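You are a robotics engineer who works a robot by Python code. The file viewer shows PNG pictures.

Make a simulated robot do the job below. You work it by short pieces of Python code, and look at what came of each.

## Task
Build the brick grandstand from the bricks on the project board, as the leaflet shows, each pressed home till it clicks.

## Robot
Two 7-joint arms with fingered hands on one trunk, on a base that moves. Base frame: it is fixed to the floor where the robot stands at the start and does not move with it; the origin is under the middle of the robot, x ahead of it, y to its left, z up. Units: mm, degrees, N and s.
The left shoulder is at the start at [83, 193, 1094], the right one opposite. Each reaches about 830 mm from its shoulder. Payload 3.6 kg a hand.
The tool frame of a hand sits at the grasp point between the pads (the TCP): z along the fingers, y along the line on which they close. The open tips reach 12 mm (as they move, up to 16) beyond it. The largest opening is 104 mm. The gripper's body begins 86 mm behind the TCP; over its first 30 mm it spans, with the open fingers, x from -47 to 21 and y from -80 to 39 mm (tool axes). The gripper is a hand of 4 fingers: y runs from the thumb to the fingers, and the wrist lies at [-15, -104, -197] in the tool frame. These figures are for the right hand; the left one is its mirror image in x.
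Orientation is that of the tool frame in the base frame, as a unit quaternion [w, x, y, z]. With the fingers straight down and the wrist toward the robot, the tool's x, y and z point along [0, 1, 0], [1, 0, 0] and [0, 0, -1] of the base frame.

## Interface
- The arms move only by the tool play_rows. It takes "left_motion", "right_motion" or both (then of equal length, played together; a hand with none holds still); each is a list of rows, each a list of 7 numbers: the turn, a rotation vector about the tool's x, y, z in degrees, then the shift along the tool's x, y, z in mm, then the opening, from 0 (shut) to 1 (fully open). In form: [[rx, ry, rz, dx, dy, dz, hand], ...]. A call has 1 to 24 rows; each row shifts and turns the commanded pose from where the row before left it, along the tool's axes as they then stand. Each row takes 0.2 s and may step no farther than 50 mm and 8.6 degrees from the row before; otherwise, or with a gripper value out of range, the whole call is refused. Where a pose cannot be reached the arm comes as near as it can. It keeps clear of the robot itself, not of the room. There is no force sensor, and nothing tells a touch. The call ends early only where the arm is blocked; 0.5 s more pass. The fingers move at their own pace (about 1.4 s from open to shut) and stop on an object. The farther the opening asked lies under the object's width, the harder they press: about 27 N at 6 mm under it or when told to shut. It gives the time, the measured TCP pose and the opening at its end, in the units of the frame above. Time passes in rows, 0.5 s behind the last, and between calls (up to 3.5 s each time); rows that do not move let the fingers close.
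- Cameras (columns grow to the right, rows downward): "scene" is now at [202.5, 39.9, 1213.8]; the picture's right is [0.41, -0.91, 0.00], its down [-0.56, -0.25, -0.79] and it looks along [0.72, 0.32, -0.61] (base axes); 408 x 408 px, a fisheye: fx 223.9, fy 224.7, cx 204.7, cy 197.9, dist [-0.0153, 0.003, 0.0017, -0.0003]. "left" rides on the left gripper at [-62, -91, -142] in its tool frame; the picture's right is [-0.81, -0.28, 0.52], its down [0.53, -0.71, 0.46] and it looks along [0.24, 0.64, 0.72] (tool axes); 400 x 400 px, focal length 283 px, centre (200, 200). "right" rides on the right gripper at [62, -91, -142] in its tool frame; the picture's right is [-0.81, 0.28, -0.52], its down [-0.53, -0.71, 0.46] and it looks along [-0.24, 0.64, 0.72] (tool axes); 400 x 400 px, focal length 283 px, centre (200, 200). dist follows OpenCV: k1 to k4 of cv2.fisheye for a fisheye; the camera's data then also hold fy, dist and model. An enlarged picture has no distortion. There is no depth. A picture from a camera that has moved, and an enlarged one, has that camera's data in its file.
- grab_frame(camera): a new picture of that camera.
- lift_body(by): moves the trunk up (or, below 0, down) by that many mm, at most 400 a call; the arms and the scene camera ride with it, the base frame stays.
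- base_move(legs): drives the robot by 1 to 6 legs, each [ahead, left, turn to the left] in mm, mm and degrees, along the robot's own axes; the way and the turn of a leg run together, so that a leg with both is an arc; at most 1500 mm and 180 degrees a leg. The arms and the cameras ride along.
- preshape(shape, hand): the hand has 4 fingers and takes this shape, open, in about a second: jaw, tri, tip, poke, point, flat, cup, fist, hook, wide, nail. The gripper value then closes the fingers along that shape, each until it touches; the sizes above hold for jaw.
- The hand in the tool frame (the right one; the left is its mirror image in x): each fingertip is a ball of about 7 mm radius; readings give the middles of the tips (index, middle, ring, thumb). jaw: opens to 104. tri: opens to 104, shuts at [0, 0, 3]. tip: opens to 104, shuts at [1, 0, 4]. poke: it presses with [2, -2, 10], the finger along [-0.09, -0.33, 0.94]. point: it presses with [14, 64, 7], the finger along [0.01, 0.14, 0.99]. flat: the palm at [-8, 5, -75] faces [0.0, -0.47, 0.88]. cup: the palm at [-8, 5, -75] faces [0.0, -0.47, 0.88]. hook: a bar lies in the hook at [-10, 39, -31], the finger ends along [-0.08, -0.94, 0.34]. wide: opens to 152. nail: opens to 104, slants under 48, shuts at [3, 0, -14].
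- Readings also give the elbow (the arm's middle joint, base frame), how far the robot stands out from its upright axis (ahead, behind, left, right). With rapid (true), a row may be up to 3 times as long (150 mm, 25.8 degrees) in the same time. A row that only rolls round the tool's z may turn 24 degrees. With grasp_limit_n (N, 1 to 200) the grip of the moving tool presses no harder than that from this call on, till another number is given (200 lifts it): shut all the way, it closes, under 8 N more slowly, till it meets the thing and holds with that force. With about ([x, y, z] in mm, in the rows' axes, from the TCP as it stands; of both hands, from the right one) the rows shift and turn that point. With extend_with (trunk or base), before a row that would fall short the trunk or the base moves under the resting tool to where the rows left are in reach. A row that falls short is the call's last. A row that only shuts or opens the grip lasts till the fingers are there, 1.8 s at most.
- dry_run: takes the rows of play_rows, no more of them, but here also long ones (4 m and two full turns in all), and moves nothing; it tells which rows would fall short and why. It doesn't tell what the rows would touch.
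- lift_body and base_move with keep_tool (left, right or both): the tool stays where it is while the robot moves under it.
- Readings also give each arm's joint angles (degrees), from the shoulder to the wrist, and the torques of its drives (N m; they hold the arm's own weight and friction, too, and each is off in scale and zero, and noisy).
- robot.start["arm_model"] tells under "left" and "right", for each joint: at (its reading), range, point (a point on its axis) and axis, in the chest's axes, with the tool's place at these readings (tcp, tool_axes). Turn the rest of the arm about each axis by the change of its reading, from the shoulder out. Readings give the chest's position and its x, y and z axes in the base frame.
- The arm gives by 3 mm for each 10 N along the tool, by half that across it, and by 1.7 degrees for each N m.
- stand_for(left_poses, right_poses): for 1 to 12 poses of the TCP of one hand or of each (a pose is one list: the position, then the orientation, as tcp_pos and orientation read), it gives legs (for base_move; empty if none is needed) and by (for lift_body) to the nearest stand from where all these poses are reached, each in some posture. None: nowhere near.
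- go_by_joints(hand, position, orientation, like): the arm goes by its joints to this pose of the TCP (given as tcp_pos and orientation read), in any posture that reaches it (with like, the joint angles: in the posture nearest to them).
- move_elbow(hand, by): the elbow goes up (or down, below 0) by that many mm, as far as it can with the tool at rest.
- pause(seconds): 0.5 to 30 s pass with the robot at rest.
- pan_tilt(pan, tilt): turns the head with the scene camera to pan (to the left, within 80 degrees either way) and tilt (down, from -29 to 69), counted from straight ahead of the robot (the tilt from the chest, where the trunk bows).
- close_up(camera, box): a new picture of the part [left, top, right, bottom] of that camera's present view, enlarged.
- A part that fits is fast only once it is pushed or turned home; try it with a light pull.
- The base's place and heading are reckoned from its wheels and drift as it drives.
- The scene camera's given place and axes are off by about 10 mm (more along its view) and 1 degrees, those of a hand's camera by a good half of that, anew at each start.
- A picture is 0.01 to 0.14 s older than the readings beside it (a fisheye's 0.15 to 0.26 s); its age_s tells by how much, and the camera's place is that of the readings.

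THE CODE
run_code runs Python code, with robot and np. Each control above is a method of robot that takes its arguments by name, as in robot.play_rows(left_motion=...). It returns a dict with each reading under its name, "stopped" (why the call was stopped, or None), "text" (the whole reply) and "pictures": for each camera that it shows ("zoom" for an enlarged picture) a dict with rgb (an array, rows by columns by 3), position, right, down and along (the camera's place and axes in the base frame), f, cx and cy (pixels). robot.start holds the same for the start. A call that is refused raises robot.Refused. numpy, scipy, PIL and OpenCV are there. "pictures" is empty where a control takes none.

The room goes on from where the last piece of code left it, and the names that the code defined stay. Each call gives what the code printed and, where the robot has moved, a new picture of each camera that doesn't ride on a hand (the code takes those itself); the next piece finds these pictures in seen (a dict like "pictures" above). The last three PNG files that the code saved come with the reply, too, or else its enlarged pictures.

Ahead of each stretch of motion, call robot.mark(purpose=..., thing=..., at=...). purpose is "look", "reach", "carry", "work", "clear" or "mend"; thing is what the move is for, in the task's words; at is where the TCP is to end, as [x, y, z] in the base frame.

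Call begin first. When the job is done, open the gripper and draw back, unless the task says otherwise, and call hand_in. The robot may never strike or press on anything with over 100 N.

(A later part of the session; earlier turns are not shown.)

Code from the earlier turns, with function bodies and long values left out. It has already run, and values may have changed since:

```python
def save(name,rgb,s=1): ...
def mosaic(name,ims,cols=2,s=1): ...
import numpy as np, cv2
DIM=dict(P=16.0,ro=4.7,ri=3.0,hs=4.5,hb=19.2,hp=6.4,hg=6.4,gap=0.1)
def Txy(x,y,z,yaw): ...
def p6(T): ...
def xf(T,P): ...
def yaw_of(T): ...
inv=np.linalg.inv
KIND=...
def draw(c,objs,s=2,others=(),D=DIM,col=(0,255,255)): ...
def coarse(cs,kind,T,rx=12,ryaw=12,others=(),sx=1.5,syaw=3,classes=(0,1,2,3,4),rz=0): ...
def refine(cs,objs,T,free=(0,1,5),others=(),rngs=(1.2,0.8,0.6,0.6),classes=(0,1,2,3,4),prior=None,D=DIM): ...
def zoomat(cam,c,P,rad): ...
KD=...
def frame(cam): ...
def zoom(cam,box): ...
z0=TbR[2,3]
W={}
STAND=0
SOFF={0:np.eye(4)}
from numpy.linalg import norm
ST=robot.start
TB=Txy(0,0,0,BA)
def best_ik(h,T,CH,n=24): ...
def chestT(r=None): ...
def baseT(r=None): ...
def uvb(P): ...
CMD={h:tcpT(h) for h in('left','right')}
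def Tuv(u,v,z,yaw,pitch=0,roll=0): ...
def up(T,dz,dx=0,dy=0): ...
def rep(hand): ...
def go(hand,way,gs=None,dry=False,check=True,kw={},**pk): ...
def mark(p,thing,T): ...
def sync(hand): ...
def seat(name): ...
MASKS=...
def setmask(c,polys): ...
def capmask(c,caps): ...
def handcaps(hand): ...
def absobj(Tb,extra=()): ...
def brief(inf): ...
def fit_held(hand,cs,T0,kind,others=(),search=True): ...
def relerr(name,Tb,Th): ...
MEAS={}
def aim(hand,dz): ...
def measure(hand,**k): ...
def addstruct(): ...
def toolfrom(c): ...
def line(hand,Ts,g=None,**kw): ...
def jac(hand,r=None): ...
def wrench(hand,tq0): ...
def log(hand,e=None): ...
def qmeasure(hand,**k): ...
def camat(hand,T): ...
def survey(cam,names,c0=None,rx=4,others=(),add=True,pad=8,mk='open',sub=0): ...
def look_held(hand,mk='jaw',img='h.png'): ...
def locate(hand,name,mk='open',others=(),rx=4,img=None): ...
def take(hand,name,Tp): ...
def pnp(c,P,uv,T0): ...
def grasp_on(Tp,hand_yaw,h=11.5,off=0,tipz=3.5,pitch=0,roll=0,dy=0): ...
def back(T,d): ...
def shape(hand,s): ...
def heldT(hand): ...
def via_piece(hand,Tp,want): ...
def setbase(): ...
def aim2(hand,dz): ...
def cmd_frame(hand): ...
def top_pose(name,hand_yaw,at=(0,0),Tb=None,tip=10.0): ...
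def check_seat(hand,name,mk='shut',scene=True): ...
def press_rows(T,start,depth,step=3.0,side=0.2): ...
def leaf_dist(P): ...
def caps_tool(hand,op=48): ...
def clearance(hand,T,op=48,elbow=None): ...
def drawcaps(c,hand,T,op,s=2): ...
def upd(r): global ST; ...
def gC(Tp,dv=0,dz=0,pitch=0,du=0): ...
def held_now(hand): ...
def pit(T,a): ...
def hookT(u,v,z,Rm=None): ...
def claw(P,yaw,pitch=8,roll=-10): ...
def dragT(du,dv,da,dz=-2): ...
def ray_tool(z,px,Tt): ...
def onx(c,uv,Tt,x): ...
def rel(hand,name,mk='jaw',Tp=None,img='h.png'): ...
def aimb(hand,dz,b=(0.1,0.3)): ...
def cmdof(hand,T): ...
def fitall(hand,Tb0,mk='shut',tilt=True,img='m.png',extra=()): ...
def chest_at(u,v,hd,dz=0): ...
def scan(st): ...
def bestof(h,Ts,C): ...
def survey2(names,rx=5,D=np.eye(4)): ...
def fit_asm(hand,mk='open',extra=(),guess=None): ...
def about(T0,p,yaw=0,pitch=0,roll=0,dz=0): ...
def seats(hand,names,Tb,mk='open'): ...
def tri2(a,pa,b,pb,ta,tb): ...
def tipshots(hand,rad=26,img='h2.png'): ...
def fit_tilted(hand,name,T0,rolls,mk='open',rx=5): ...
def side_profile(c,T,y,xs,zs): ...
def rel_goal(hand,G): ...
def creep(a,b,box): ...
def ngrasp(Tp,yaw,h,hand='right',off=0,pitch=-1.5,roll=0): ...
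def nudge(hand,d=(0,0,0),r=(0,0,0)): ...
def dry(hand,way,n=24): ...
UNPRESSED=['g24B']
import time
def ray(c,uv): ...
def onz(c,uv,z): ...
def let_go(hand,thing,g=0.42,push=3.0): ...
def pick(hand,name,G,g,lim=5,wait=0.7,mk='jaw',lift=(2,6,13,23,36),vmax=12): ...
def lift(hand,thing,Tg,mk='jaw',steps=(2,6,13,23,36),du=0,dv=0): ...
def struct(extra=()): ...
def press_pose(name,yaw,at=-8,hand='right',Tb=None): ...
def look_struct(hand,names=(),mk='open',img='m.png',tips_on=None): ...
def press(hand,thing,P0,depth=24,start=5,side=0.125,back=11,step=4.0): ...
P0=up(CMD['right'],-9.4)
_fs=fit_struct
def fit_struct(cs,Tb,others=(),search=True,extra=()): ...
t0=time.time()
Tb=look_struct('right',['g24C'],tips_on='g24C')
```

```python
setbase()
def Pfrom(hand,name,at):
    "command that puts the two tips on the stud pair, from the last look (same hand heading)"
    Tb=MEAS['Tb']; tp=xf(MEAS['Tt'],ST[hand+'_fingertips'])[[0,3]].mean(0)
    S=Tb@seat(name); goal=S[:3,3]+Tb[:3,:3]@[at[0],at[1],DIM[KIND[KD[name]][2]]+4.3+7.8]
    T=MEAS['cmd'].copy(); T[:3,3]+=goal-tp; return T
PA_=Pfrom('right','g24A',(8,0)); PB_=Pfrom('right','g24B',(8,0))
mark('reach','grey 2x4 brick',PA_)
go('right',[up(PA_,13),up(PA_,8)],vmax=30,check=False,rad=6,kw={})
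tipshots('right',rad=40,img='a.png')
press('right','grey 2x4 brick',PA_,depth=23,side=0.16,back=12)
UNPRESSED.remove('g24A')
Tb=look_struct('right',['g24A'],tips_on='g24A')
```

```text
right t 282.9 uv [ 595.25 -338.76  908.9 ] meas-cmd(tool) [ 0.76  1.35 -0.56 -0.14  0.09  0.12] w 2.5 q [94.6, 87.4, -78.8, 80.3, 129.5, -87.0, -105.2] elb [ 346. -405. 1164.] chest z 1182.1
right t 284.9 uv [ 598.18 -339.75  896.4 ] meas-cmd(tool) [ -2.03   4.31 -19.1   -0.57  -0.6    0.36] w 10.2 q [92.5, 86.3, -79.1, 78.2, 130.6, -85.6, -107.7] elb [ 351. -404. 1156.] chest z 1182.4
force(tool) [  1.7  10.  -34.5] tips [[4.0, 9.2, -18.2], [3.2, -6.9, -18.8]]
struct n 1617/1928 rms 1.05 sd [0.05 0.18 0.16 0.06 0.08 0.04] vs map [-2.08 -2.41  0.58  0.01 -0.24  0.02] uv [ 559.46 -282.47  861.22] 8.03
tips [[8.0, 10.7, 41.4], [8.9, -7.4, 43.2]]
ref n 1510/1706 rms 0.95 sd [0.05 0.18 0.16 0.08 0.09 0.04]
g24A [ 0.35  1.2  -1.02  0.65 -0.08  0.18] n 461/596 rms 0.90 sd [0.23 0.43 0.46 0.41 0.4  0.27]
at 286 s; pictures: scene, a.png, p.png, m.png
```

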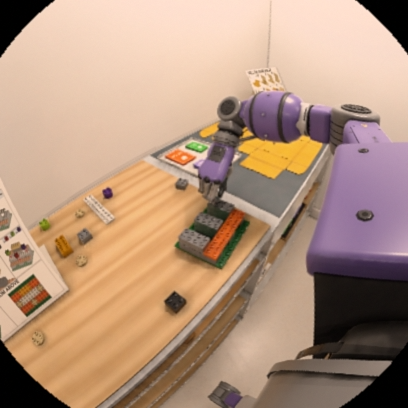

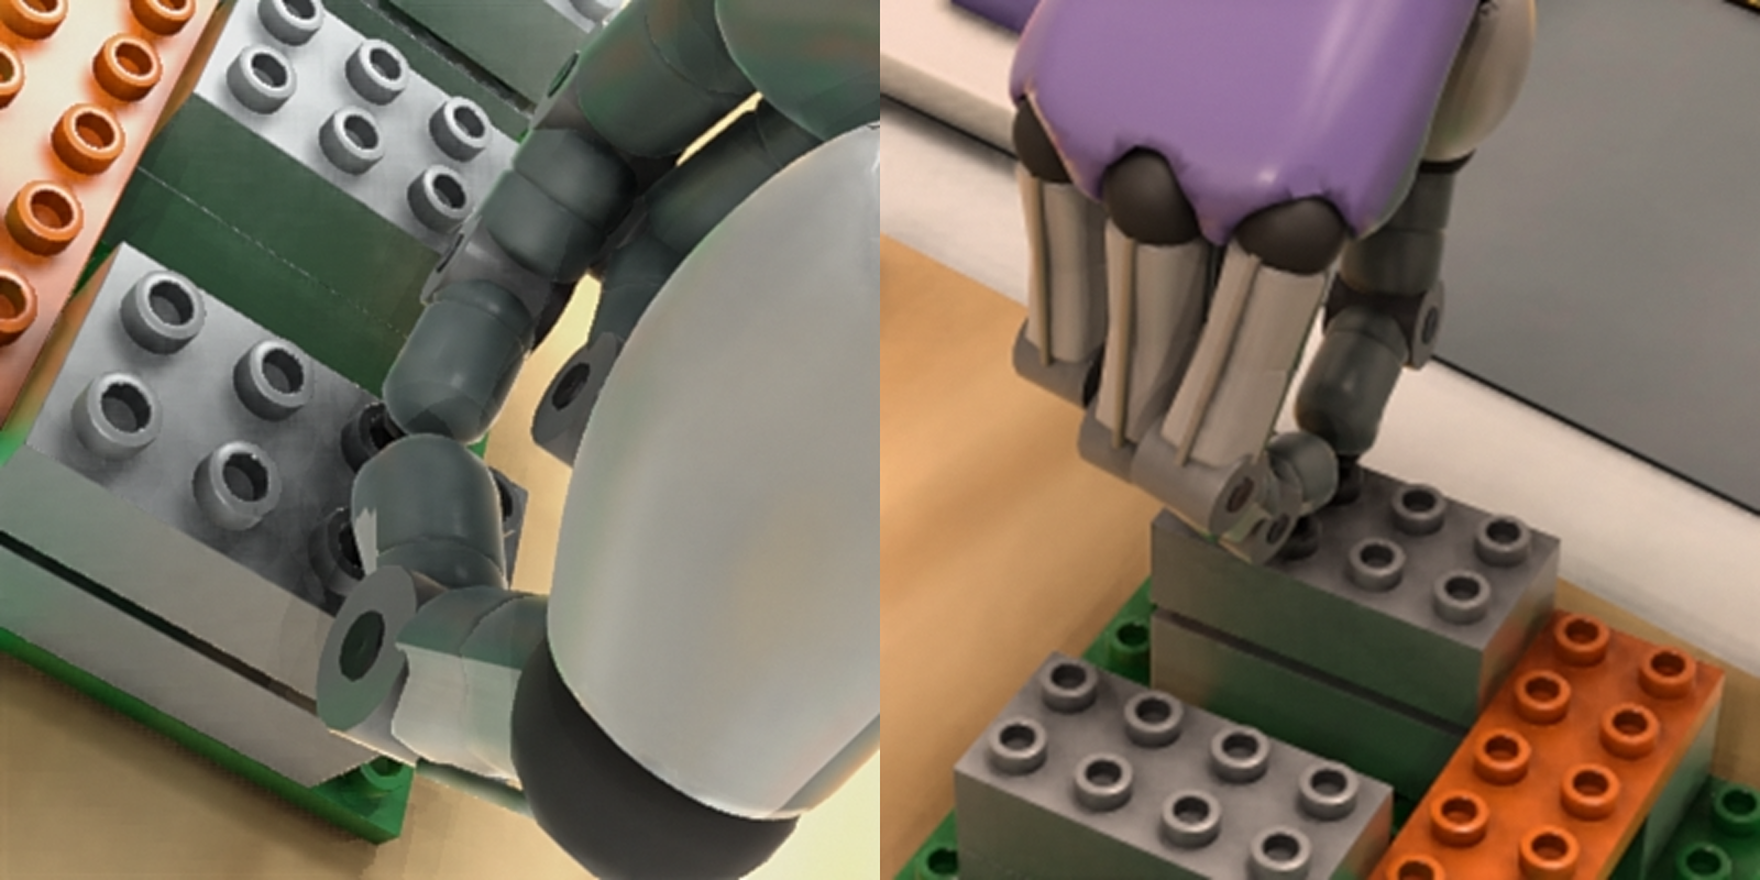

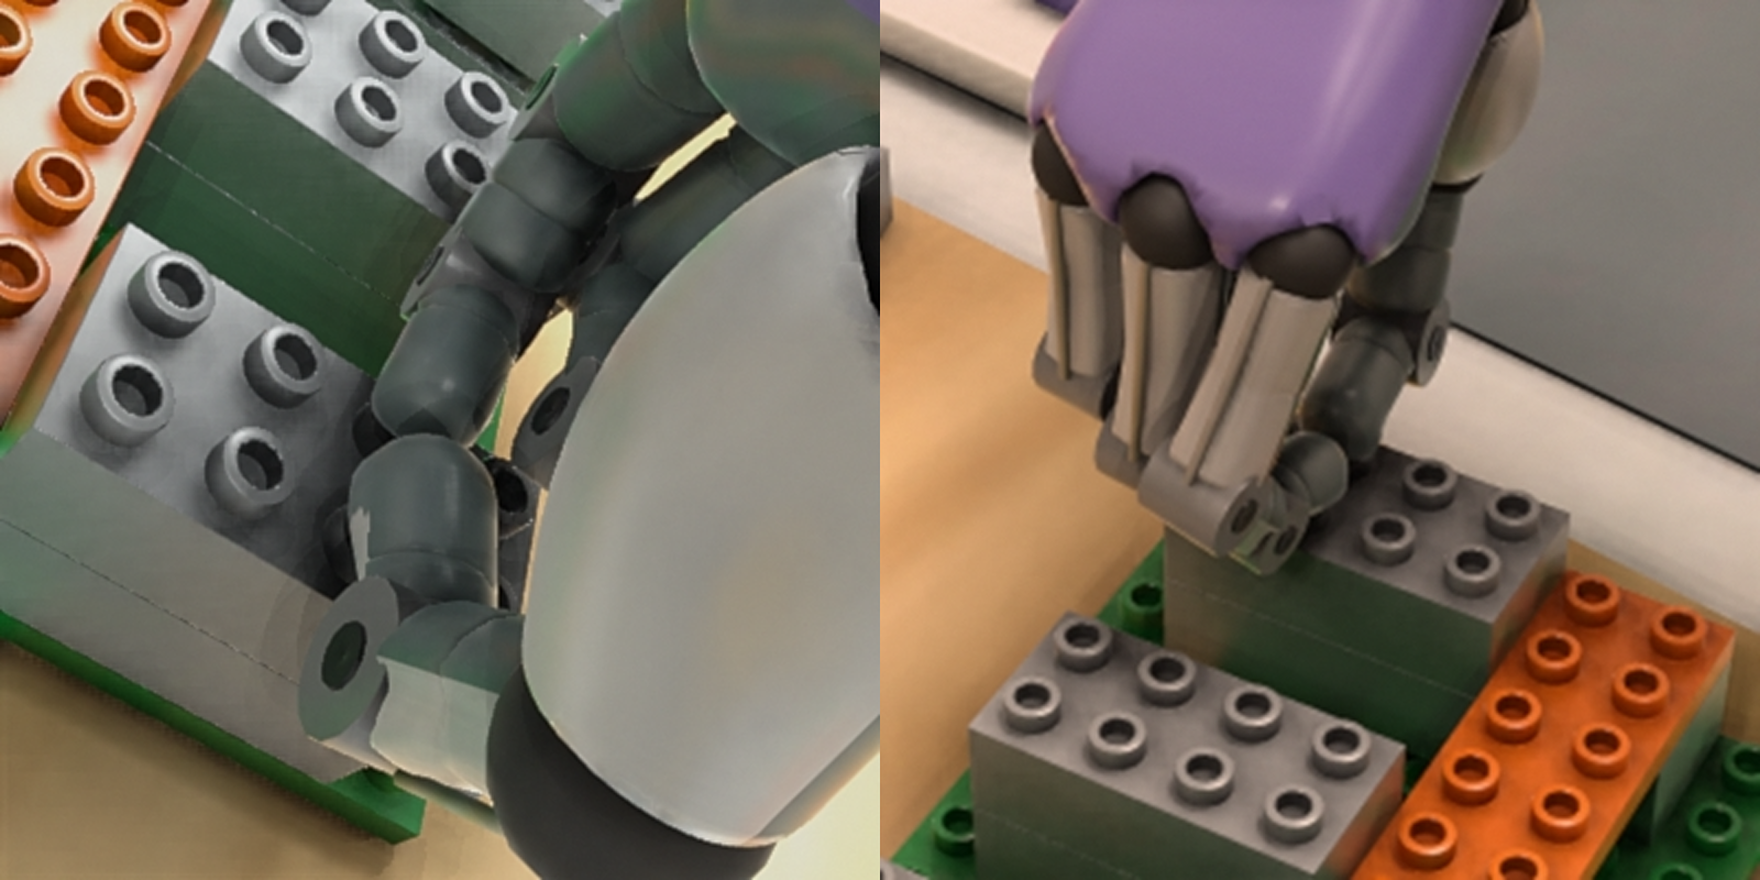

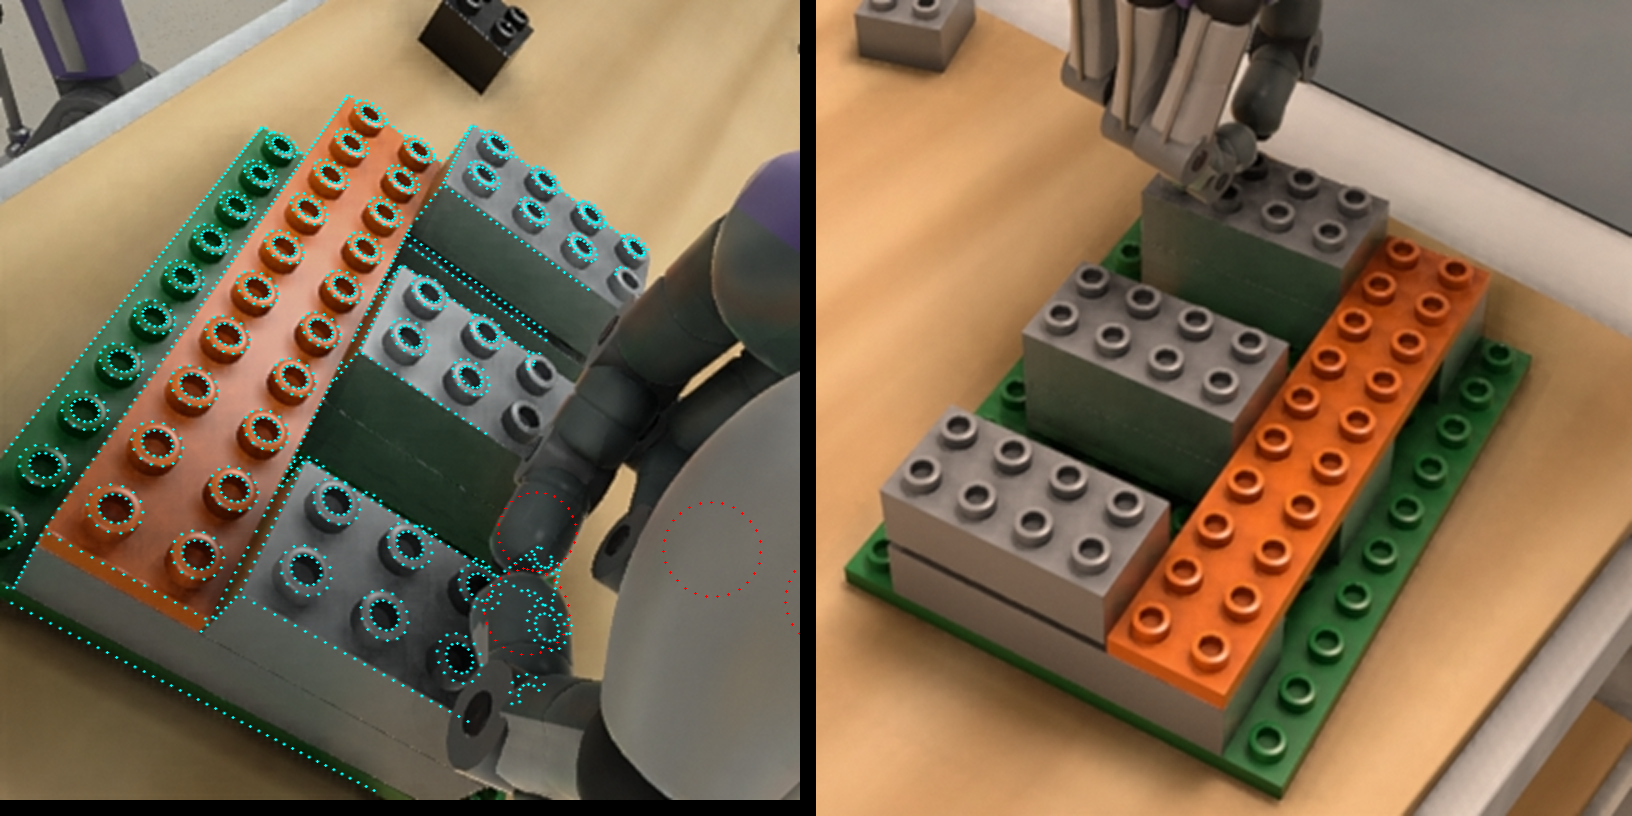

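```python
PB2=Pfrom('right','g24B',(8,0)); print(p6(inv(PB_)@PB2))
PB_[:3,3]=(PB_[:3,3]+PB2[:3,3])/2
mark('reach','grey 2x4 brick',PB_)
go('right',[up(PB_,13),up(PB_,8)],vmax=34,check=False,rad=6,kw={})
press('right','grey 2x4 brick',PB_,depth=23,side=0.16,back=12)
UNPRESSED.remove('g24B')
Tb=look_struct('right',['g24B'],tips_on='g24B')
```

```text
[ 0.44 -1.56 -1.4   0.   -0.    0.  ]
right t 287.9 uv [ 578.17 -213.08  910.9 ] meas-cmd(tool) [-0.08  1.04 -2.24 -0.11 -0.02  0.  ] w 2.4 q [90.5, 88.9, -75.1, 107.4, 125.6, -70.8, -84.8] elb [ 338. -410. 1166.] chest z 1181.5
right t 289.9 uv [ 577.41 -212.51  897.3 ] meas-cmd(tool) [  0.6    6.   -19.6   -0.62  -0.38   0.22] w 9.9 q [88.5, 88.2, -75.7, 105.9, 126.1, -69.1, -87.4] elb [ 340. -407. 1162.] chest z 1183.2
force(tool) [  4.4   9.  -35.6] tips [[4.3, 9.2, -16.8], [2.1, -7.9, -18.1]]
struct n 1244/1418 rms 0.83 sd [0.08 0.12 0.19 0.14 0.13 0.07] vs map [-1.13 -2.41 -0.79 -0.09  0.   -0.09] uv [ 560.4  -282.33  859.85] 7.93
tips [[7.2, 10.2, 44.5], [9.3, -8.4, 44.4]]
ref n 1349/1428 rms 0.83 sd [0.07 0.11 0.18 0.11 0.11 0.06]
g24B [ 0.39  0.36 -0.32  0.04 -0.55 -0.33] n 434/600 rms 0.94 sd [0.28 0.54 0.57 0.51 0.49 0.33]
at 291 s; pictures: scene, p.png, m.png
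```

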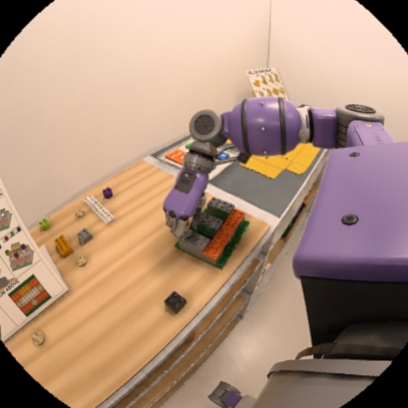

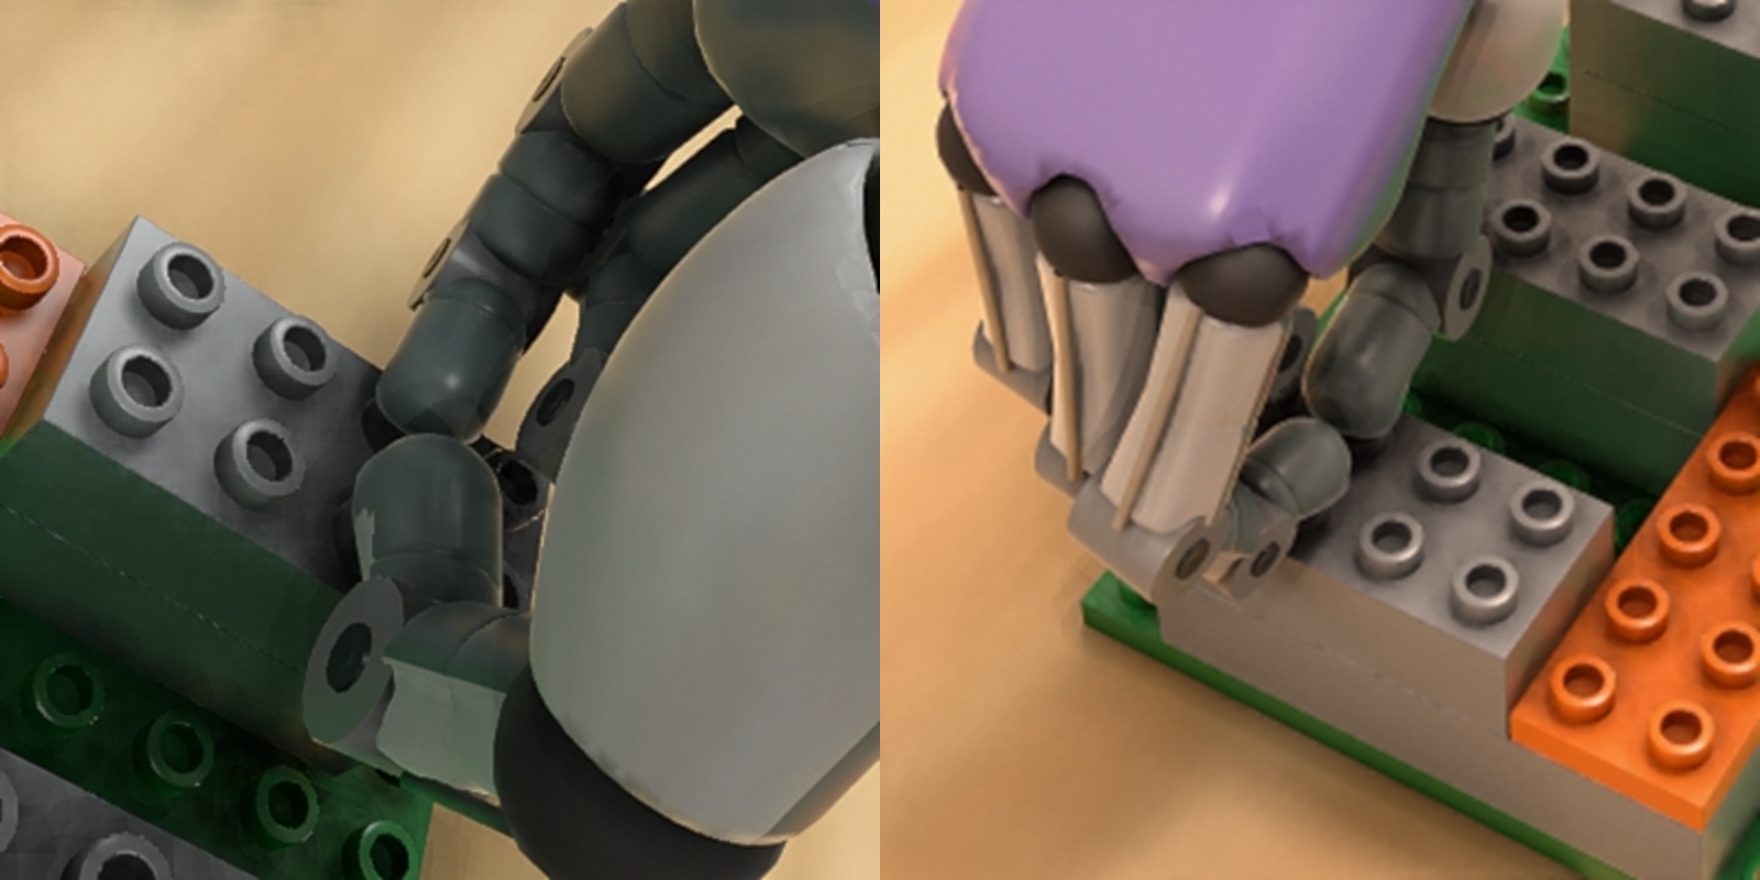

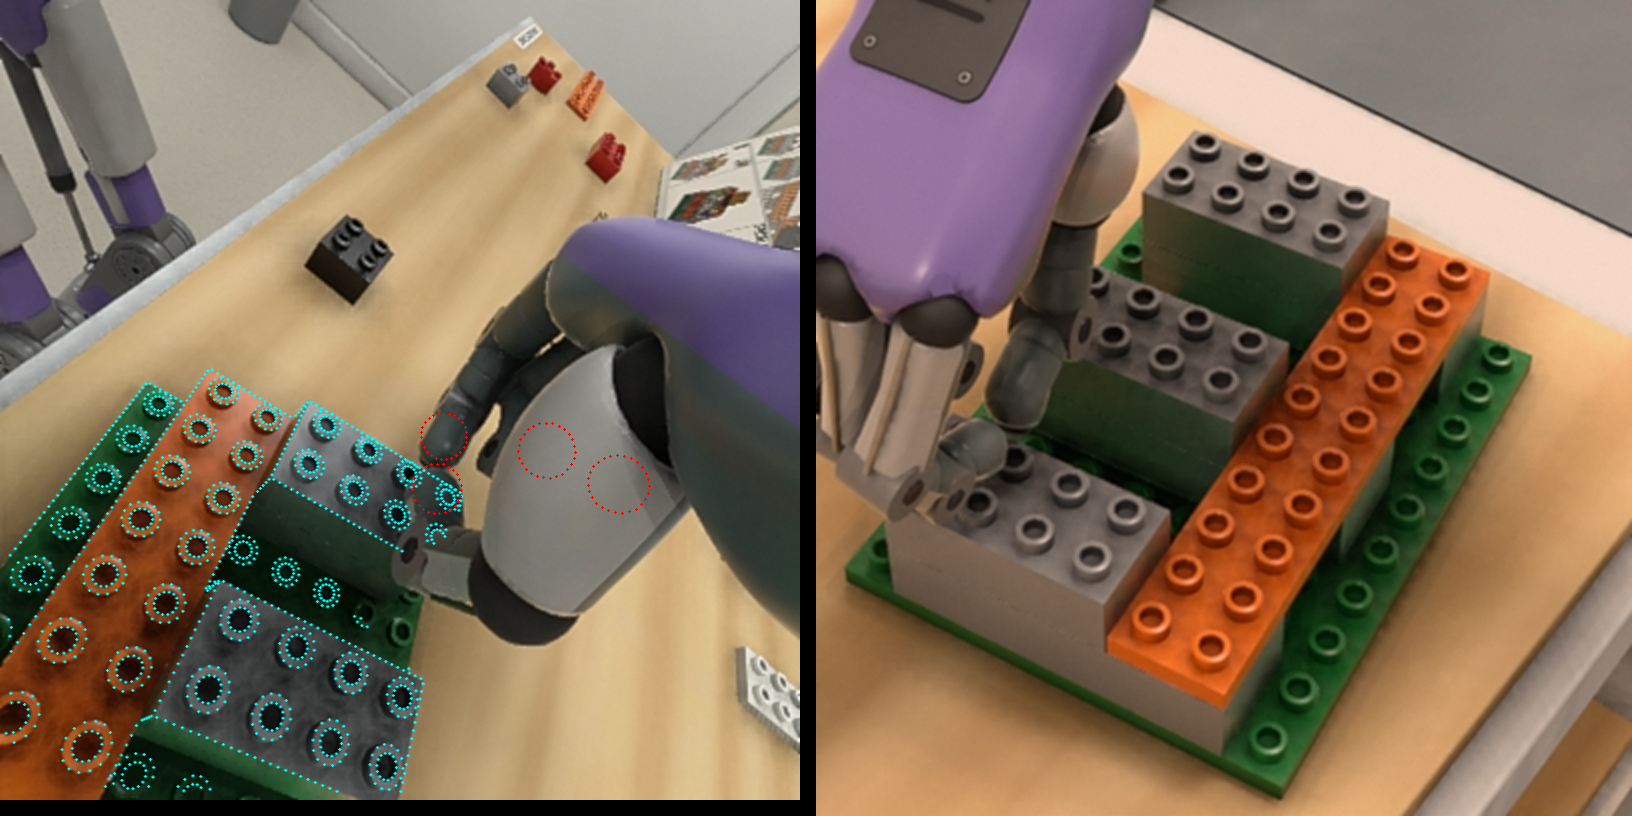

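```python
setbase()
print(uvb((SOFF[STAND]@baseT())[:3,3]),yaw_of(inv(TB)@SOFF[STAND]@baseT()))
C=chest_at(193,84,5,80); print(p6(inv(chestT())@C))
yb=yaw_of(inv(TB)@W['base'])
def pk(n,yw): return grasp_on(W[n],yw,h=11 if KIND[KD[n]][2]=='hb' else -7)
def pl(n,yw): return grasp_on(W['base']@seat(n),yw,h=(14 if KIND[KD[n]][2]=='hb' else -4))
TG=[('white',pk('white',88)),('white-90',pk('white',-91)),('Pw8',pl('white',8)),('Pw188',pl('white',188)),
    ('22B/91',pk('g22B',91)),('22B/1',pk('g22B',1)),('22C/21',pk('g22C',21)),('22C/111',pk('g22C',111)),('22A/84',pk('g22A',84)),('22A/174',pk('g22A',174)),('22A/-6',pk('g22A',-6)),
    ('P22L98',pl('g22A',98)),('P22R98',pl('g22C',98)),('P22L8',pl('g22A',8)),('oA/179',pk('orangeA',179)),('oA/-1',pk('orangeA',-1)),('Po8',pl('orangeA',8)),('Po188',pl('orangeA',188)),('Py8',pl('yellow',8)),('Py188',pl('yellow',188)),
    ('yel/88',pk('yellow',88)),('red/140',pk('redR',140)),('red/50',pk('redR',50)),('lime/101',pk('lime',101)),('lime/11',pk('lime',11)),('pur/85',pk('purple',85)),('pur/-5',pk('purple',-5)),('tA/120',pk('tanA',120)),('tB/39',pk('tanB',39)),('tC/16',pk('tanC',16)),('Pred98',pl('redR',98)),('Plime98',pl('lime',98))]
def scan2(st,hand='right',TG=TG):
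    C=chest_at(*st); print(st,' '.join('%s:%d'%(n,best_ik(hand,T,C)[0]) for n,T in TG))
t0=time.time()
for st in [(193,84,5,80),(193,84,15,80),(193,84,22,80),(193,84,15,20),(193,84,30,80)]: scan2(st)
print(time.time()-t0)
```

```text
[[196.3   87.53   0.  ]] 4.8362475530610265
[-39.01   0.23  74.85  -0.2   -0.27   0.38]
(193, 84, 5, 80) white:-65 white-90:-32 Pw8:16 Pw188:19 22B/91:35 22B/1:56 22C/21:63 22C/111:-66 22A/84:34 22A/174:11 22A/-6:5 P22L98:41 P22R98:37 P22L8:9 oA/179:-281 oA/-1:-206 Po8:18 Po188:16 Py8:14 Py188:9 yel/88:9 red/140:0 red/50:12 lime/101:-125 lime/11:-24 pur/85:-90 pur/-5:45 tA/120:34 tB/39:50 tC/16:40 Pred98:43 Plime98:34
(193, 84, 15, 80) white:-43 white-90:12 Pw8:15 Pw188:19 22B/91:47 22B/1:47 22C/21:64 22C/111:-54 22A/84:30 22A/174:25 22A/-6:7 P22L98:37 P22R98:45 P22L8:6 oA/179:-184 oA/-1:-112 Po8:16 Po188:15 Py8:13 Py188:11 yel/88:44 red/140:16 red/50:22 lime/101:-106 lime/11:28 pur/85:-71 pur/-5:58 tA/120:49 tB/39:43 tC/16:56 Pred98:37 Plime98:31
(193, 84, 22, 80) white:-31 white-90:29 Pw8:16 Pw188:21 22B/91:50 22B/1:42 22C/21:59 22C/111:-50 22A/84:25 22A/174:30 22A/-6:10 P22L98:31 P22R98:40 P22L8:6 oA/179:-125 oA/-1:-112 Po8:16 Po188:16 Py8:13 Py188:11 yel/88:53 red/140:27 red/50:29 lime/101:-91 lime/11:44 pur/85:-61 pur/-5:64 tA/120:56 tB/39:38 tC/16:63 Pred98:32 Plime98:31
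(193, 84, 15, 20) white:-28 white-90:23 Pw8:10 Pw188:14 22B/91:42 22B/1:41 22C/21:62 22C/111:-35 22A/84:24 22A/174:23 22A/-6:0 P22L98:33 P22R98:36 P22L8:1 oA/179:-183 oA/-1:-167 Po8:12 Po188:11 Py8:10 Py188:11 yel/88:45 red/140:18 red/50:22 lime/101:-94 lime/11:41 pur/85:-59 pur/-5:65 tA/120:42 tB/39:36 tC/16:63 Pred98:32 Plime98:27
(193, 84, 30, 80) white:-19 white-90:29 Pw8:18 Pw188:29 22B/91:56 22B/1:38 22C/21:53 22C/111:-45 22A/84:20 22A/174:32 22A/-6:9 P22L98:29 P22R98:36 P22L8:7 oA/179:-67 oA/-1:2 Po8:18 Po188:22 Py8:14 Py188:13 yel/88:55 red/140:37 red/50:33 lime/101:-75 lime/11:55 pur/85:-51 pur/-5:69 tA/120:52 tB/39:34 tC/16:69 Pred98:29 Plime98:26
4.445557117462158
at 291 s; pictures: none, as the robot has not moved
```

```python
print(robot.start.get('stands out'))
keep=('white','white-90','Pw8','Pw188','22B/91','22C/21','22A/84','P22L98','P22R98','oA/179','oA/-1','Po8','Po188')
TG1=[t for t in TG if t[0] in keep]
for hd in (20,30,40,50):
    for dz in (-60,0,60): scan2((196,87,hd,dz),TG=TG1)
c0=frame('right'); cs=frame('scene'); cl=frame('left')
mosaic('a.png',[c0['rgb'],cs['rgb'],cl['rgb']],3,1.5)
```

```text
[510.0, 279.0, 569.0, 437.0]
(196, 87, 20, -60) white:9 white-90:13 Pw8:7 Pw188:11 22B/91:35 22C/21:45 22A/84:15 P22L98:30 P22R98:24 oA/179:-126 oA/-1:-67 Po8:10 Po188:10
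(196, 87, 20, 0) white:-10 white-90:19 Pw8:9 Pw188:11 22B/91:43 22C/21:50 22A/84:18 P22L98:31 P22R98:29 oA/179:-129 oA/-1:-83 Po8:11 Po188:11
(196, 87, 20, 60) white:-27 white-90:26 Pw8:14 Pw188:17 22B/91:48 22C/21:58 22A/84:24 P22L98:34 P22R98:38 oA/179:-134 oA/-1:-114 Po8:15 Po188:12
(196, 87, 30, -60) white:28 white-90:19 Pw8:2 Pw188:7 22B/91:43 22C/21:33 22A/84:7 P22L98:16 P22R98:21 oA/179:-49 oA/-1:8 Po8:5 Po188:5
(196, 87, 30, 0) white:24 white-90:20 Pw8:12 Pw188:13 22B/91:45 22C/21:42 22A/84:11 P22L98:19 P22R98:25 oA/179:-54 oA/-1:7 Po8:13 Po188:9
(196, 87, 30, 60) white:-10 white-90:26 Pw8:16 Pw188:25 22B/91:53 22C/21:50 22A/84:17 P22L98:26 P22R98:33 oA/179:-62 oA/-1:4 Po8:16 Po188:18
(196, 87, 40, -60) white:36 white-90:30 Pw8:14 Pw188:13 22B/91:39 22C/21:29 22A/84:0 P22L98:3 P22R98:18 oA/179:-3 oA/-1:4 Po8:0 Po188:6
(196, 87, 40, 0) white:30 white-90:29 Pw8:16 Pw188:19 22B/91:43 22C/21:37 22A/84:4 P22L98:13 P22R98:27 oA/179:-12 oA/-1:6 Po8:17 Po188:19
(196, 87, 40, 60) white:-2 white-90:31 Pw8:21 Pw188:27 22B/91:60 22C/21:45 22A/84:10 P22L98:23 P22R98:36 oA/179:-28 oA/-1:13 Po8:20 Po188:28
(196, 87, 50, -60) white:37 white-90:40 Pw8:19 Pw188:8 22B/91:35 22C/21:28 22A/84:-38 P22L98:1 P22R98:12 oA/179:15 oA/-1:0 Po8:21 Po188:6
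(196, 87, 50, 0) white:33 white-90:39 Pw8:19 Pw188:17 22B/91:36 22C/21:36 22A/84:-15 P22L98:16 P22R98:17 oA/179:20 oA/-1:0 Po8:22 Po188:14
(196, 87, 50, 60) white:11 white-90:40 Pw8:27 Pw188:25 22B/91:46 22C/21:44 22A/84:4 P22L98:29 P22R98:18 oA/179:24 oA/-1:11 Po8:26 Po188:21
at 291 s; pictures: a.png
```

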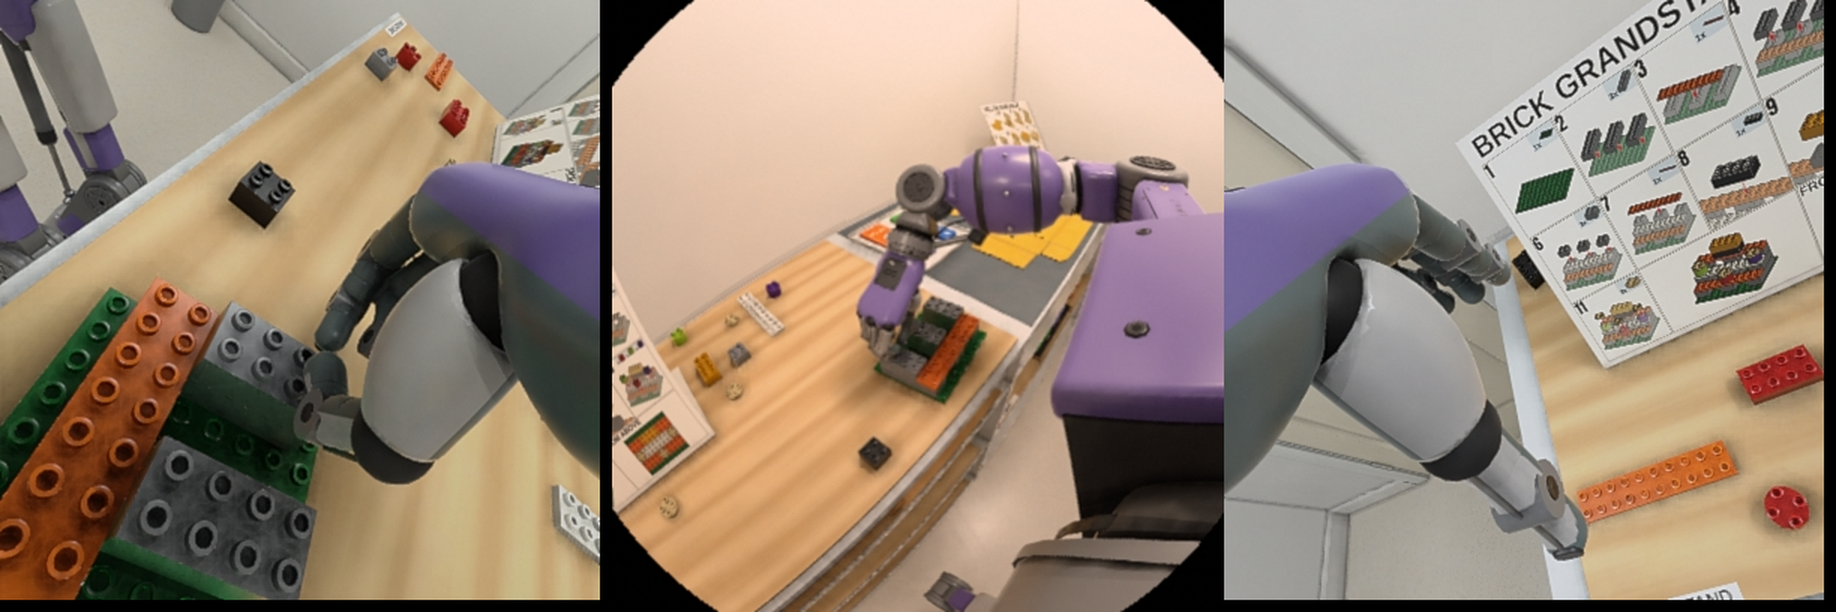

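```python
RB=SOFF[STAND]@baseT()
def rob(P): return xf(inv(RB),P).round()
z=zoom('right',[0,0,190,190]); 
zs=zoom('scene',[160,290,280,408])
mosaic('a.png',[cv2.resize(z['rgb'],(800,800),interpolation=cv2.INTER_CUBIC),cv2.resize(zs['rgb'],(800,800),interpolation=cv2.INTER_CUBIC)],2,1)
zr_,zs_=z,zs; print(z['rgb'].shape,zs['rgb'].shape,ST['stands out'])
```

```text
(400, 400, 3) (408, 408, 3) [480.0, 260.0, 563.0, 577.0]
at 291 s; pictures: a.png
```

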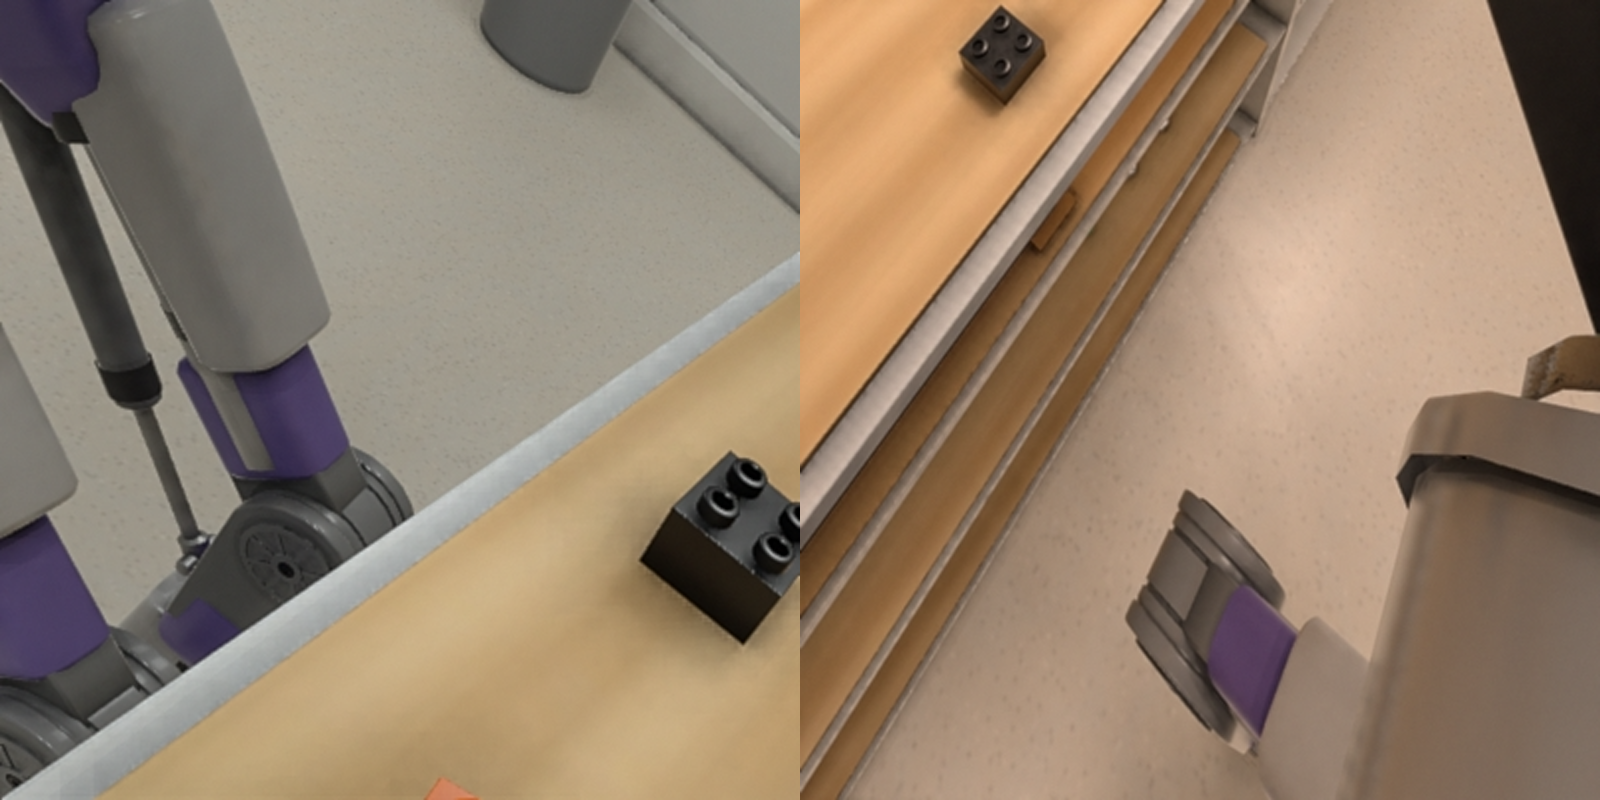

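```python
def tri2(c1,p1,c2,p2):
    d1,d2=ray(c1,p1),ray(c2,p2); A=np.c_[d1,-d2]; s=np.linalg.lstsq(A,c2['position']-c1['position'],rcond=None)[0]
    P1,P2=c1['position']+d1*s[0],c2['position']+d2*s[1]; return (P1+P2)/2,norm(P1-P2)
k=408/800
for a,b in (((15,775),(1232,550)),((135,690),(1180,672))):
    P,er=tri2(zr_,np.array(a)/2,zs_,(np.array(b)-[800,0])*k); print(rob(P),uvb(P).round(),er)
for px in ((1185,490),(1127,615)):
    for zz in (350,400,450): P=onz(zs_,(np.array(px)-[800,0])*k,zz); print(px,zz,rob(P),uvb(P).round())
P=onz(zs_,(np.array((1240,140))-[800,0])*k,60); print(uvb(P)); P=onz(zs_,(np.array((845,795))-[800,0])*k,60); print(uvb(P))
P=onz(zr_,np.array((560,92))/2,0); print('bin',uvb(P)); 
for px in ((620,55),(798,210)): print('wall',uvb(onz(zr_,np.array(px)/2,0)))
```

```text
[  85. -135.  447.] [[292. -40. 447.]] 7.549374956548786
[ 93. -67. 459.] [[294.  28. 459.]] 2.448600563284538
(1185, 490) 350 [ 129. -147.  350.] [[337. -48. 350.]]
(1185, 490) 400 [ 130. -143.  400.] [[338. -45. 400.]]
(1185, 490) 450 [ 131. -140.  450.] [[339. -41. 450.]]
(1127, 615) 350 [134. -65. 350.] [[335.  34. 350.]]
(1127, 615) 400 [134. -66. 400.] [[336.  33. 400.]]
(1127, 615) 450 [135. -67. 450.] [[337.  32. 450.]]
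[[ 461.6  -397.17   60.  ]]
[[467.37 281.23  60.  ]]
bin [[-294.87 1696.88    0.  ]]
wall [[-322.4  1952.17    0.  ]]
wall [[  88.73 1965.9     0.  ]]
at 291 s; pictures: none, as the robot has not moved
```

```python
keep=('white','Pw8','Pw188','22C/21','22A/84','22A/174','P22L98','P22R98','P22L8','oA/179','Po8','Po188')
TG1=[t for t in TG if t[0] in keep]
for v in (60,87,120,150):
  for hd in (38,46,54):
    for dz in (20,60): scan2((196,v,hd,dz),TG=TG1)
```

```text
(196, 60, 38, 20) white:33 Pw8:11 Pw188:24 22C/21:42 22A/84:11 22A/174:29 P22L98:15 P22R98:26 P22L8:-2 oA/179:-46 Po8:11 Po188:19
(196, 60, 38, 60) white:25 Pw8:14 Pw188:29 22C/21:47 22A/84:15 22A/174:33 P22L98:22 P22R98:32 P22L8:2 oA/179:-54 Po8:14 Po188:27
(196, 60, 46, 20) white:38 Pw8:15 Pw188:16 22C/21:39 22A/84:6 22A/174:34 P22L98:16 P22R98:31 P22L8:2 oA/179:-20 Po8:15 Po188:18
(196, 60, 46, 60) white:29 Pw8:18 Pw188:23 22C/21:45 22A/84:10 22A/174:38 P22L98:23 P22R98:33 P22L8:6 oA/179:-30 Po8:18 Po188:23
(196, 60, 54, 20) white:37 Pw8:20 Pw188:20 22C/21:39 22A/84:1 22A/174:31 P22L98:16 P22R98:9 P22L8:7 oA/179:27 Po8:20 Po188:17
(196, 60, 54, 60) white:26 Pw8:23 Pw188:26 22C/21:42 22A/84:5 22A/174:35 P22L98:21 P22R98:8 P22L8:10 oA/179:-2 Po8:23 Po188:23
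(196, 87, 38, 20) white:27 Pw8:16 Pw188:23 22C/21:41 22A/84:7 22A/174:30 P22L98:16 P22R98:29 P22L8:4 oA/179:-24 Po8:17 Po188:20
(196, 87, 38, 60) white:-3 Pw8:20 Pw188:28 22C/21:46 22A/84:11 22A/174:34 P22L98:23 P22R98:35 P22L8:7 oA/179:-35 Po8:19 Po188:28
(196, 87, 46, 20) white:29 Pw8:21 Pw188:16 22C/21:39 22A/84:2 22A/174:32 P22L98:18 P22R98:27 P22L8:7 oA/179:20 Po8:21 Po188:17
(196, 87, 46, 60) white:11 Pw8:24 Pw188:23 22C/21:44 22A/84:6 22A/174:36 P22L98:26 P22R98:27 P22L8:10 oA/179:-7 Po8:23 Po188:23
(196, 87, 54, 20) white:25 Pw8:19 Pw188:22 22C/21:39 22A/84:-17 22A/174:26 P22L98:18 P22R98:6 P22L8:12 oA/179:33 Po8:21 Po188:20
(196, 87, 54, 60) white:-6 Pw8:23 Pw188:29 22C/21:41 22A/84:2 22A/174:30 P22L98:20 P22R98:9 P22L8:15 oA/179:26 Po8:26 Po188:26
(196, 120, 38, 20) white:-7 Pw8:23 Pw188:22 22C/21:40 22A/84:2 22A/174:32 P22L98:18 P22R98:29 P22L8:10 oA/179:15 Po8:23 Po188:22
(196, 120, 38, 60) white:-20 Pw8:26 Pw188:28 22C/21:44 22A/84:7 22A/174:37 P22L98:25 P22R98:31 P22L8:13 oA/179:-7 Po8:26 Po188:29
(196, 120, 46, 20) white:-5 Pw8:23 Pw188:19 22C/21:38 22A/84:-15 22A/174:27 P22L98:21 P22R98:18 P22L8:14 oA/179:22 Po8:28 Po188:17
(196, 120, 46, 60) white:-19 Pw8:31 Pw188:23 22C/21:43 22A/84:2 22A/174:30 P22L98:29 P22R98:18 P22L8:17 oA/179:25 Po8:29 Po188:23
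(196, 120, 54, 20) white:-9 Pw8:18 Pw188:24 22C/21:37 22A/84:-44 22A/174:21 P22L98:19 P22R98:9 P22L8:19 oA/179:36 Po8:24 Po188:23
(196, 120, 54, 60) white:-24 Pw8:21 Pw188:31 22C/21:37 22A/84:-8 22A/174:25 P22L98:14 P22R98:11 P22L8:21 oA/179:28 Po8:21 Po188:29
(196, 150, 38, 20) white:-27 Pw8:30 Pw188:22 22C/21:39 22A/84:-8 22A/174:28 P22L98:21 P22R98:27 P22L8:16 oA/179:21 Po8:30 Po188:24
(196, 150, 38, 60) white:-32 Pw8:32 Pw188:28 22C/21:42 22A/84:3 22A/174:32 P22L98:27 P22R98:23 P22L8:19 oA/179:24 Po8:33 Po188:29
(196, 150, 46, 20) white:-20 Pw8:26 Pw188:23 22C/21:37 22A/84:-38 22A/174:22 P22L98:25 P22R98:19 P22L8:20 oA/179:23 Po8:29 Po188:21
(196, 150, 46, 60) white:-37 Pw8:25 Pw188:28 22C/21:30 22A/84:-3 22A/174:26 P22L98:33 P22R98:18 P22L8:23 oA/179:26 Po8:29 Po188:25
(196, 150, 54, 20) white:-25 Pw8:22 Pw188:25 22C/21:19 22A/84:-64 22A/174:17 P22L98:15 P22R98:10 P22L8:19 oA/179:32 Po8:26 Po188:24
(196, 150, 54, 60) white:-33 Pw8:19 Pw188:33 22C/21:-7 22A/84:-26 22A/174:21 P22L98:12 P22R98:9 P22L8:26 oA/179:29 Po8:24 Po188:32
at 291 s; pictures: none, as the robot has not moved
```

```python
def pgrasp(Tp,yaw,hand='right',h=7.6):
    s=1 if hand=='right' else -1
    return grasp_on(Tp,yaw,h=h,off=-2*s,tipz=-14.4,pitch=-1,dy=1.7)
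G=pgrasp(W['white'],88); print(uvb(G[:3,3]))
mark('reach','white 2x10 plate',G)
T1=Tuv(735,-172,915,92,pitch=-1.5)
go('right',[up(CMD['right'],16,15,4),T1],[0.1,0.42],kw=dict(grasp_limit_n=5),rad=25)
r=upd(robot.base_move(legs=[[0,0,43.0]],keep_tool='right')); print(r['text'].split('\n')[0],r['stopped'])
print(uvb((SOFF[STAND]@baseT())[:3,3]),yaw_of(inv(TB)@SOFF[STAND]@baseT())); rep('right')
r=upd(robot.pan_tilt(pan=-80,tilt=40))
```

```text
[[ 891.29 -135.64  851.88]]
7 rows: every row is in reach
right t 292.8 uv [ 735.05 -170.62  916.3 ] meas-cmd(tool) [-0.1   1.41 -1.26  0.06  0.21 -0.41] w 42.5 q [101.2, 60.3, -76.1, 74.7, 119.9, -78.2, -78.9] elb [ 472. -341. 1129.] chest z 1181.5
time: 299.3 None
[[192.06  86.53   0.  ]] 47.93624755306103
right t 299.3 uv [ 734.98 -172.39  916.1 ] meas-cmd(tool) [ 0.03 -0.36 -1.11  0.01 -0.15 -0.3 ] w 42.9 q [94.6, 124.2, -97.9, 87.4, 147.8, -67.4, -104.1] elb [ 490. -281. 1232.] chest z 1182.5
at 301 s; pictures: scene
```

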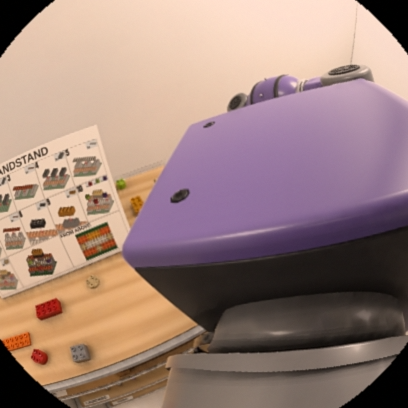

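```python
go('right',[up(G,52,-40),up(G,26)],[0.39,0.39],rad=40)
W['white']=locate('right','white','open',img='h.png',rx=6)
G=pgrasp(W['white'],88); print(p6(inv(CMD['right'])@G),ST['right_fingertips'])
c0=frame('right'); save('a.png',draw(c0,[(KD[n],W[n]) for n in ('purple','tanC','g22B')],2))
```

```text
7 rows: every row is in reach
right t 302.3 uv [ 890.49 -135.27  879.3 ] meas-cmd(tool) [ 0.81  0.38 -1.42 -0.   -0.27 -0.16] w 41.2 q [97.9, 88.6, -102.4, 37.6, 154.7, -78.8, -107.4] elb [ 633. -180. 1160.] chest z 1185.6
white vs map [-2.24 -1.68  0.77  0.    0.   -0.06] score 0.58 n 492/554 rms 0.65 sd [0.07 0.18 0.27 0.1 ]
[ 2.54 -2.44 27.43  0.06  0.29  0.25] [[1.1, 28.4, -13.1], [-9.0, -3.3, -46.8], [-25.2, -7.7, -55.3], [1.2, -28.0, -14.9]]
at 302 s; pictures: scene, h.png, a.png
```

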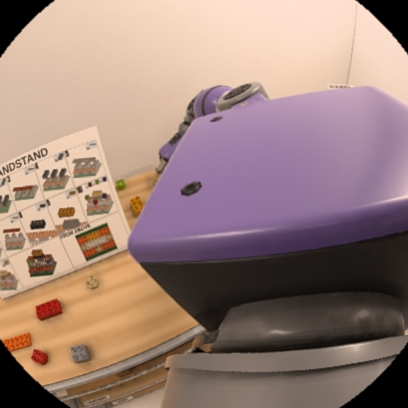

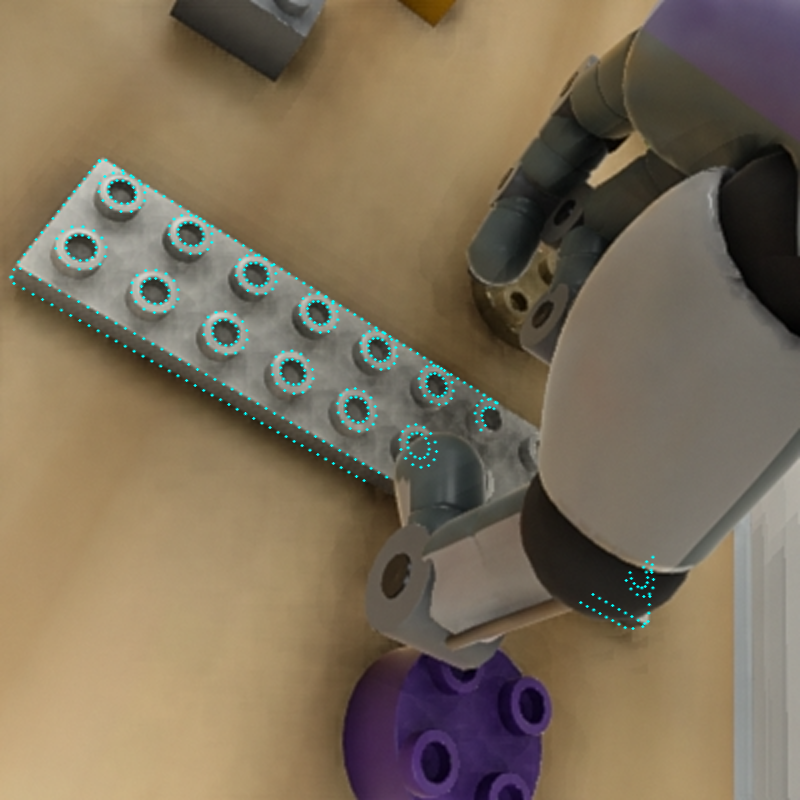

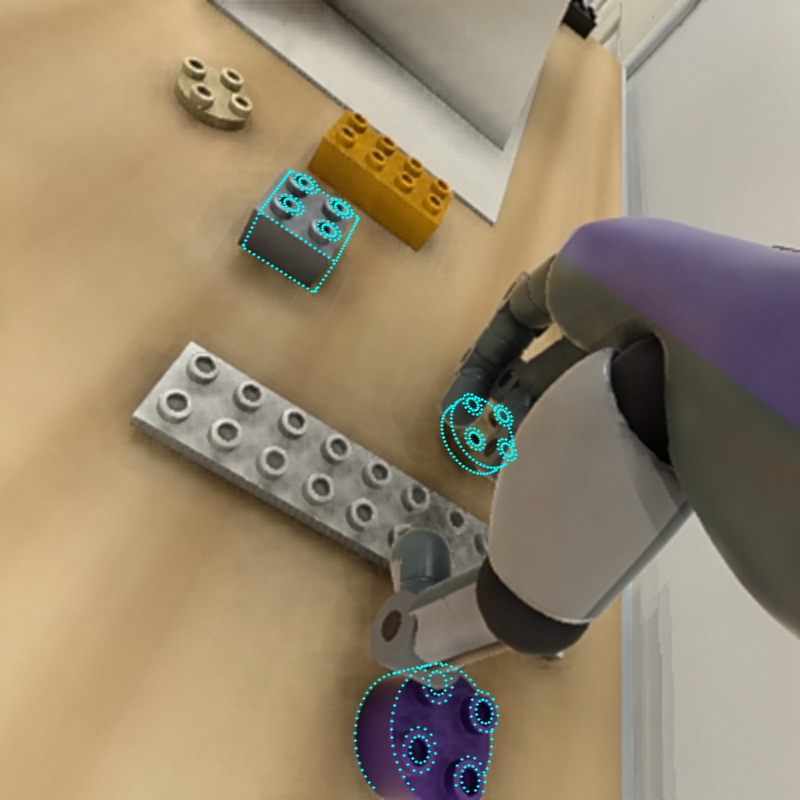

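```python
c=setmask(zoomat('right',c0,W['purple'][:3,3]+[0,0,10],30),MASKS['open'])
T,s_=coarse([c],KD['purple'],W['purple'],rx=5,ryaw=9,sx=1,syaw=3); T,inf=refine([c],KD['purple'],T); print(s_,brief(inf),p6(inv(W['purple'])@T)); W['purple']=T
print('in tool',xf(inv(G),[W['purple'][:3,3],W['tanC'][:3,3]-TB[:3,:3]@[2,1.5,0],W['white'][:3,3]]).round(1))
print(W['white'][2,3],W['purple'][2,3],W['tanC'][2,3],z0)
```

```text
0.4925320046263452 n 151/177 rms 0.98 sd [0.08 0.08 0.46] [-0.1  -0.68  0.    0.    0.    0.1 ]
in tool [[-28.2 -59.1  -7.1]
 [-25.8  51.7  -5.1]
 [  2.   -1.8  -6.8]]
859.4419033837016 858.6762512264493 858.6762512264493 858.6762512264493
at 302 s; pictures: 1357_zoom.png
```

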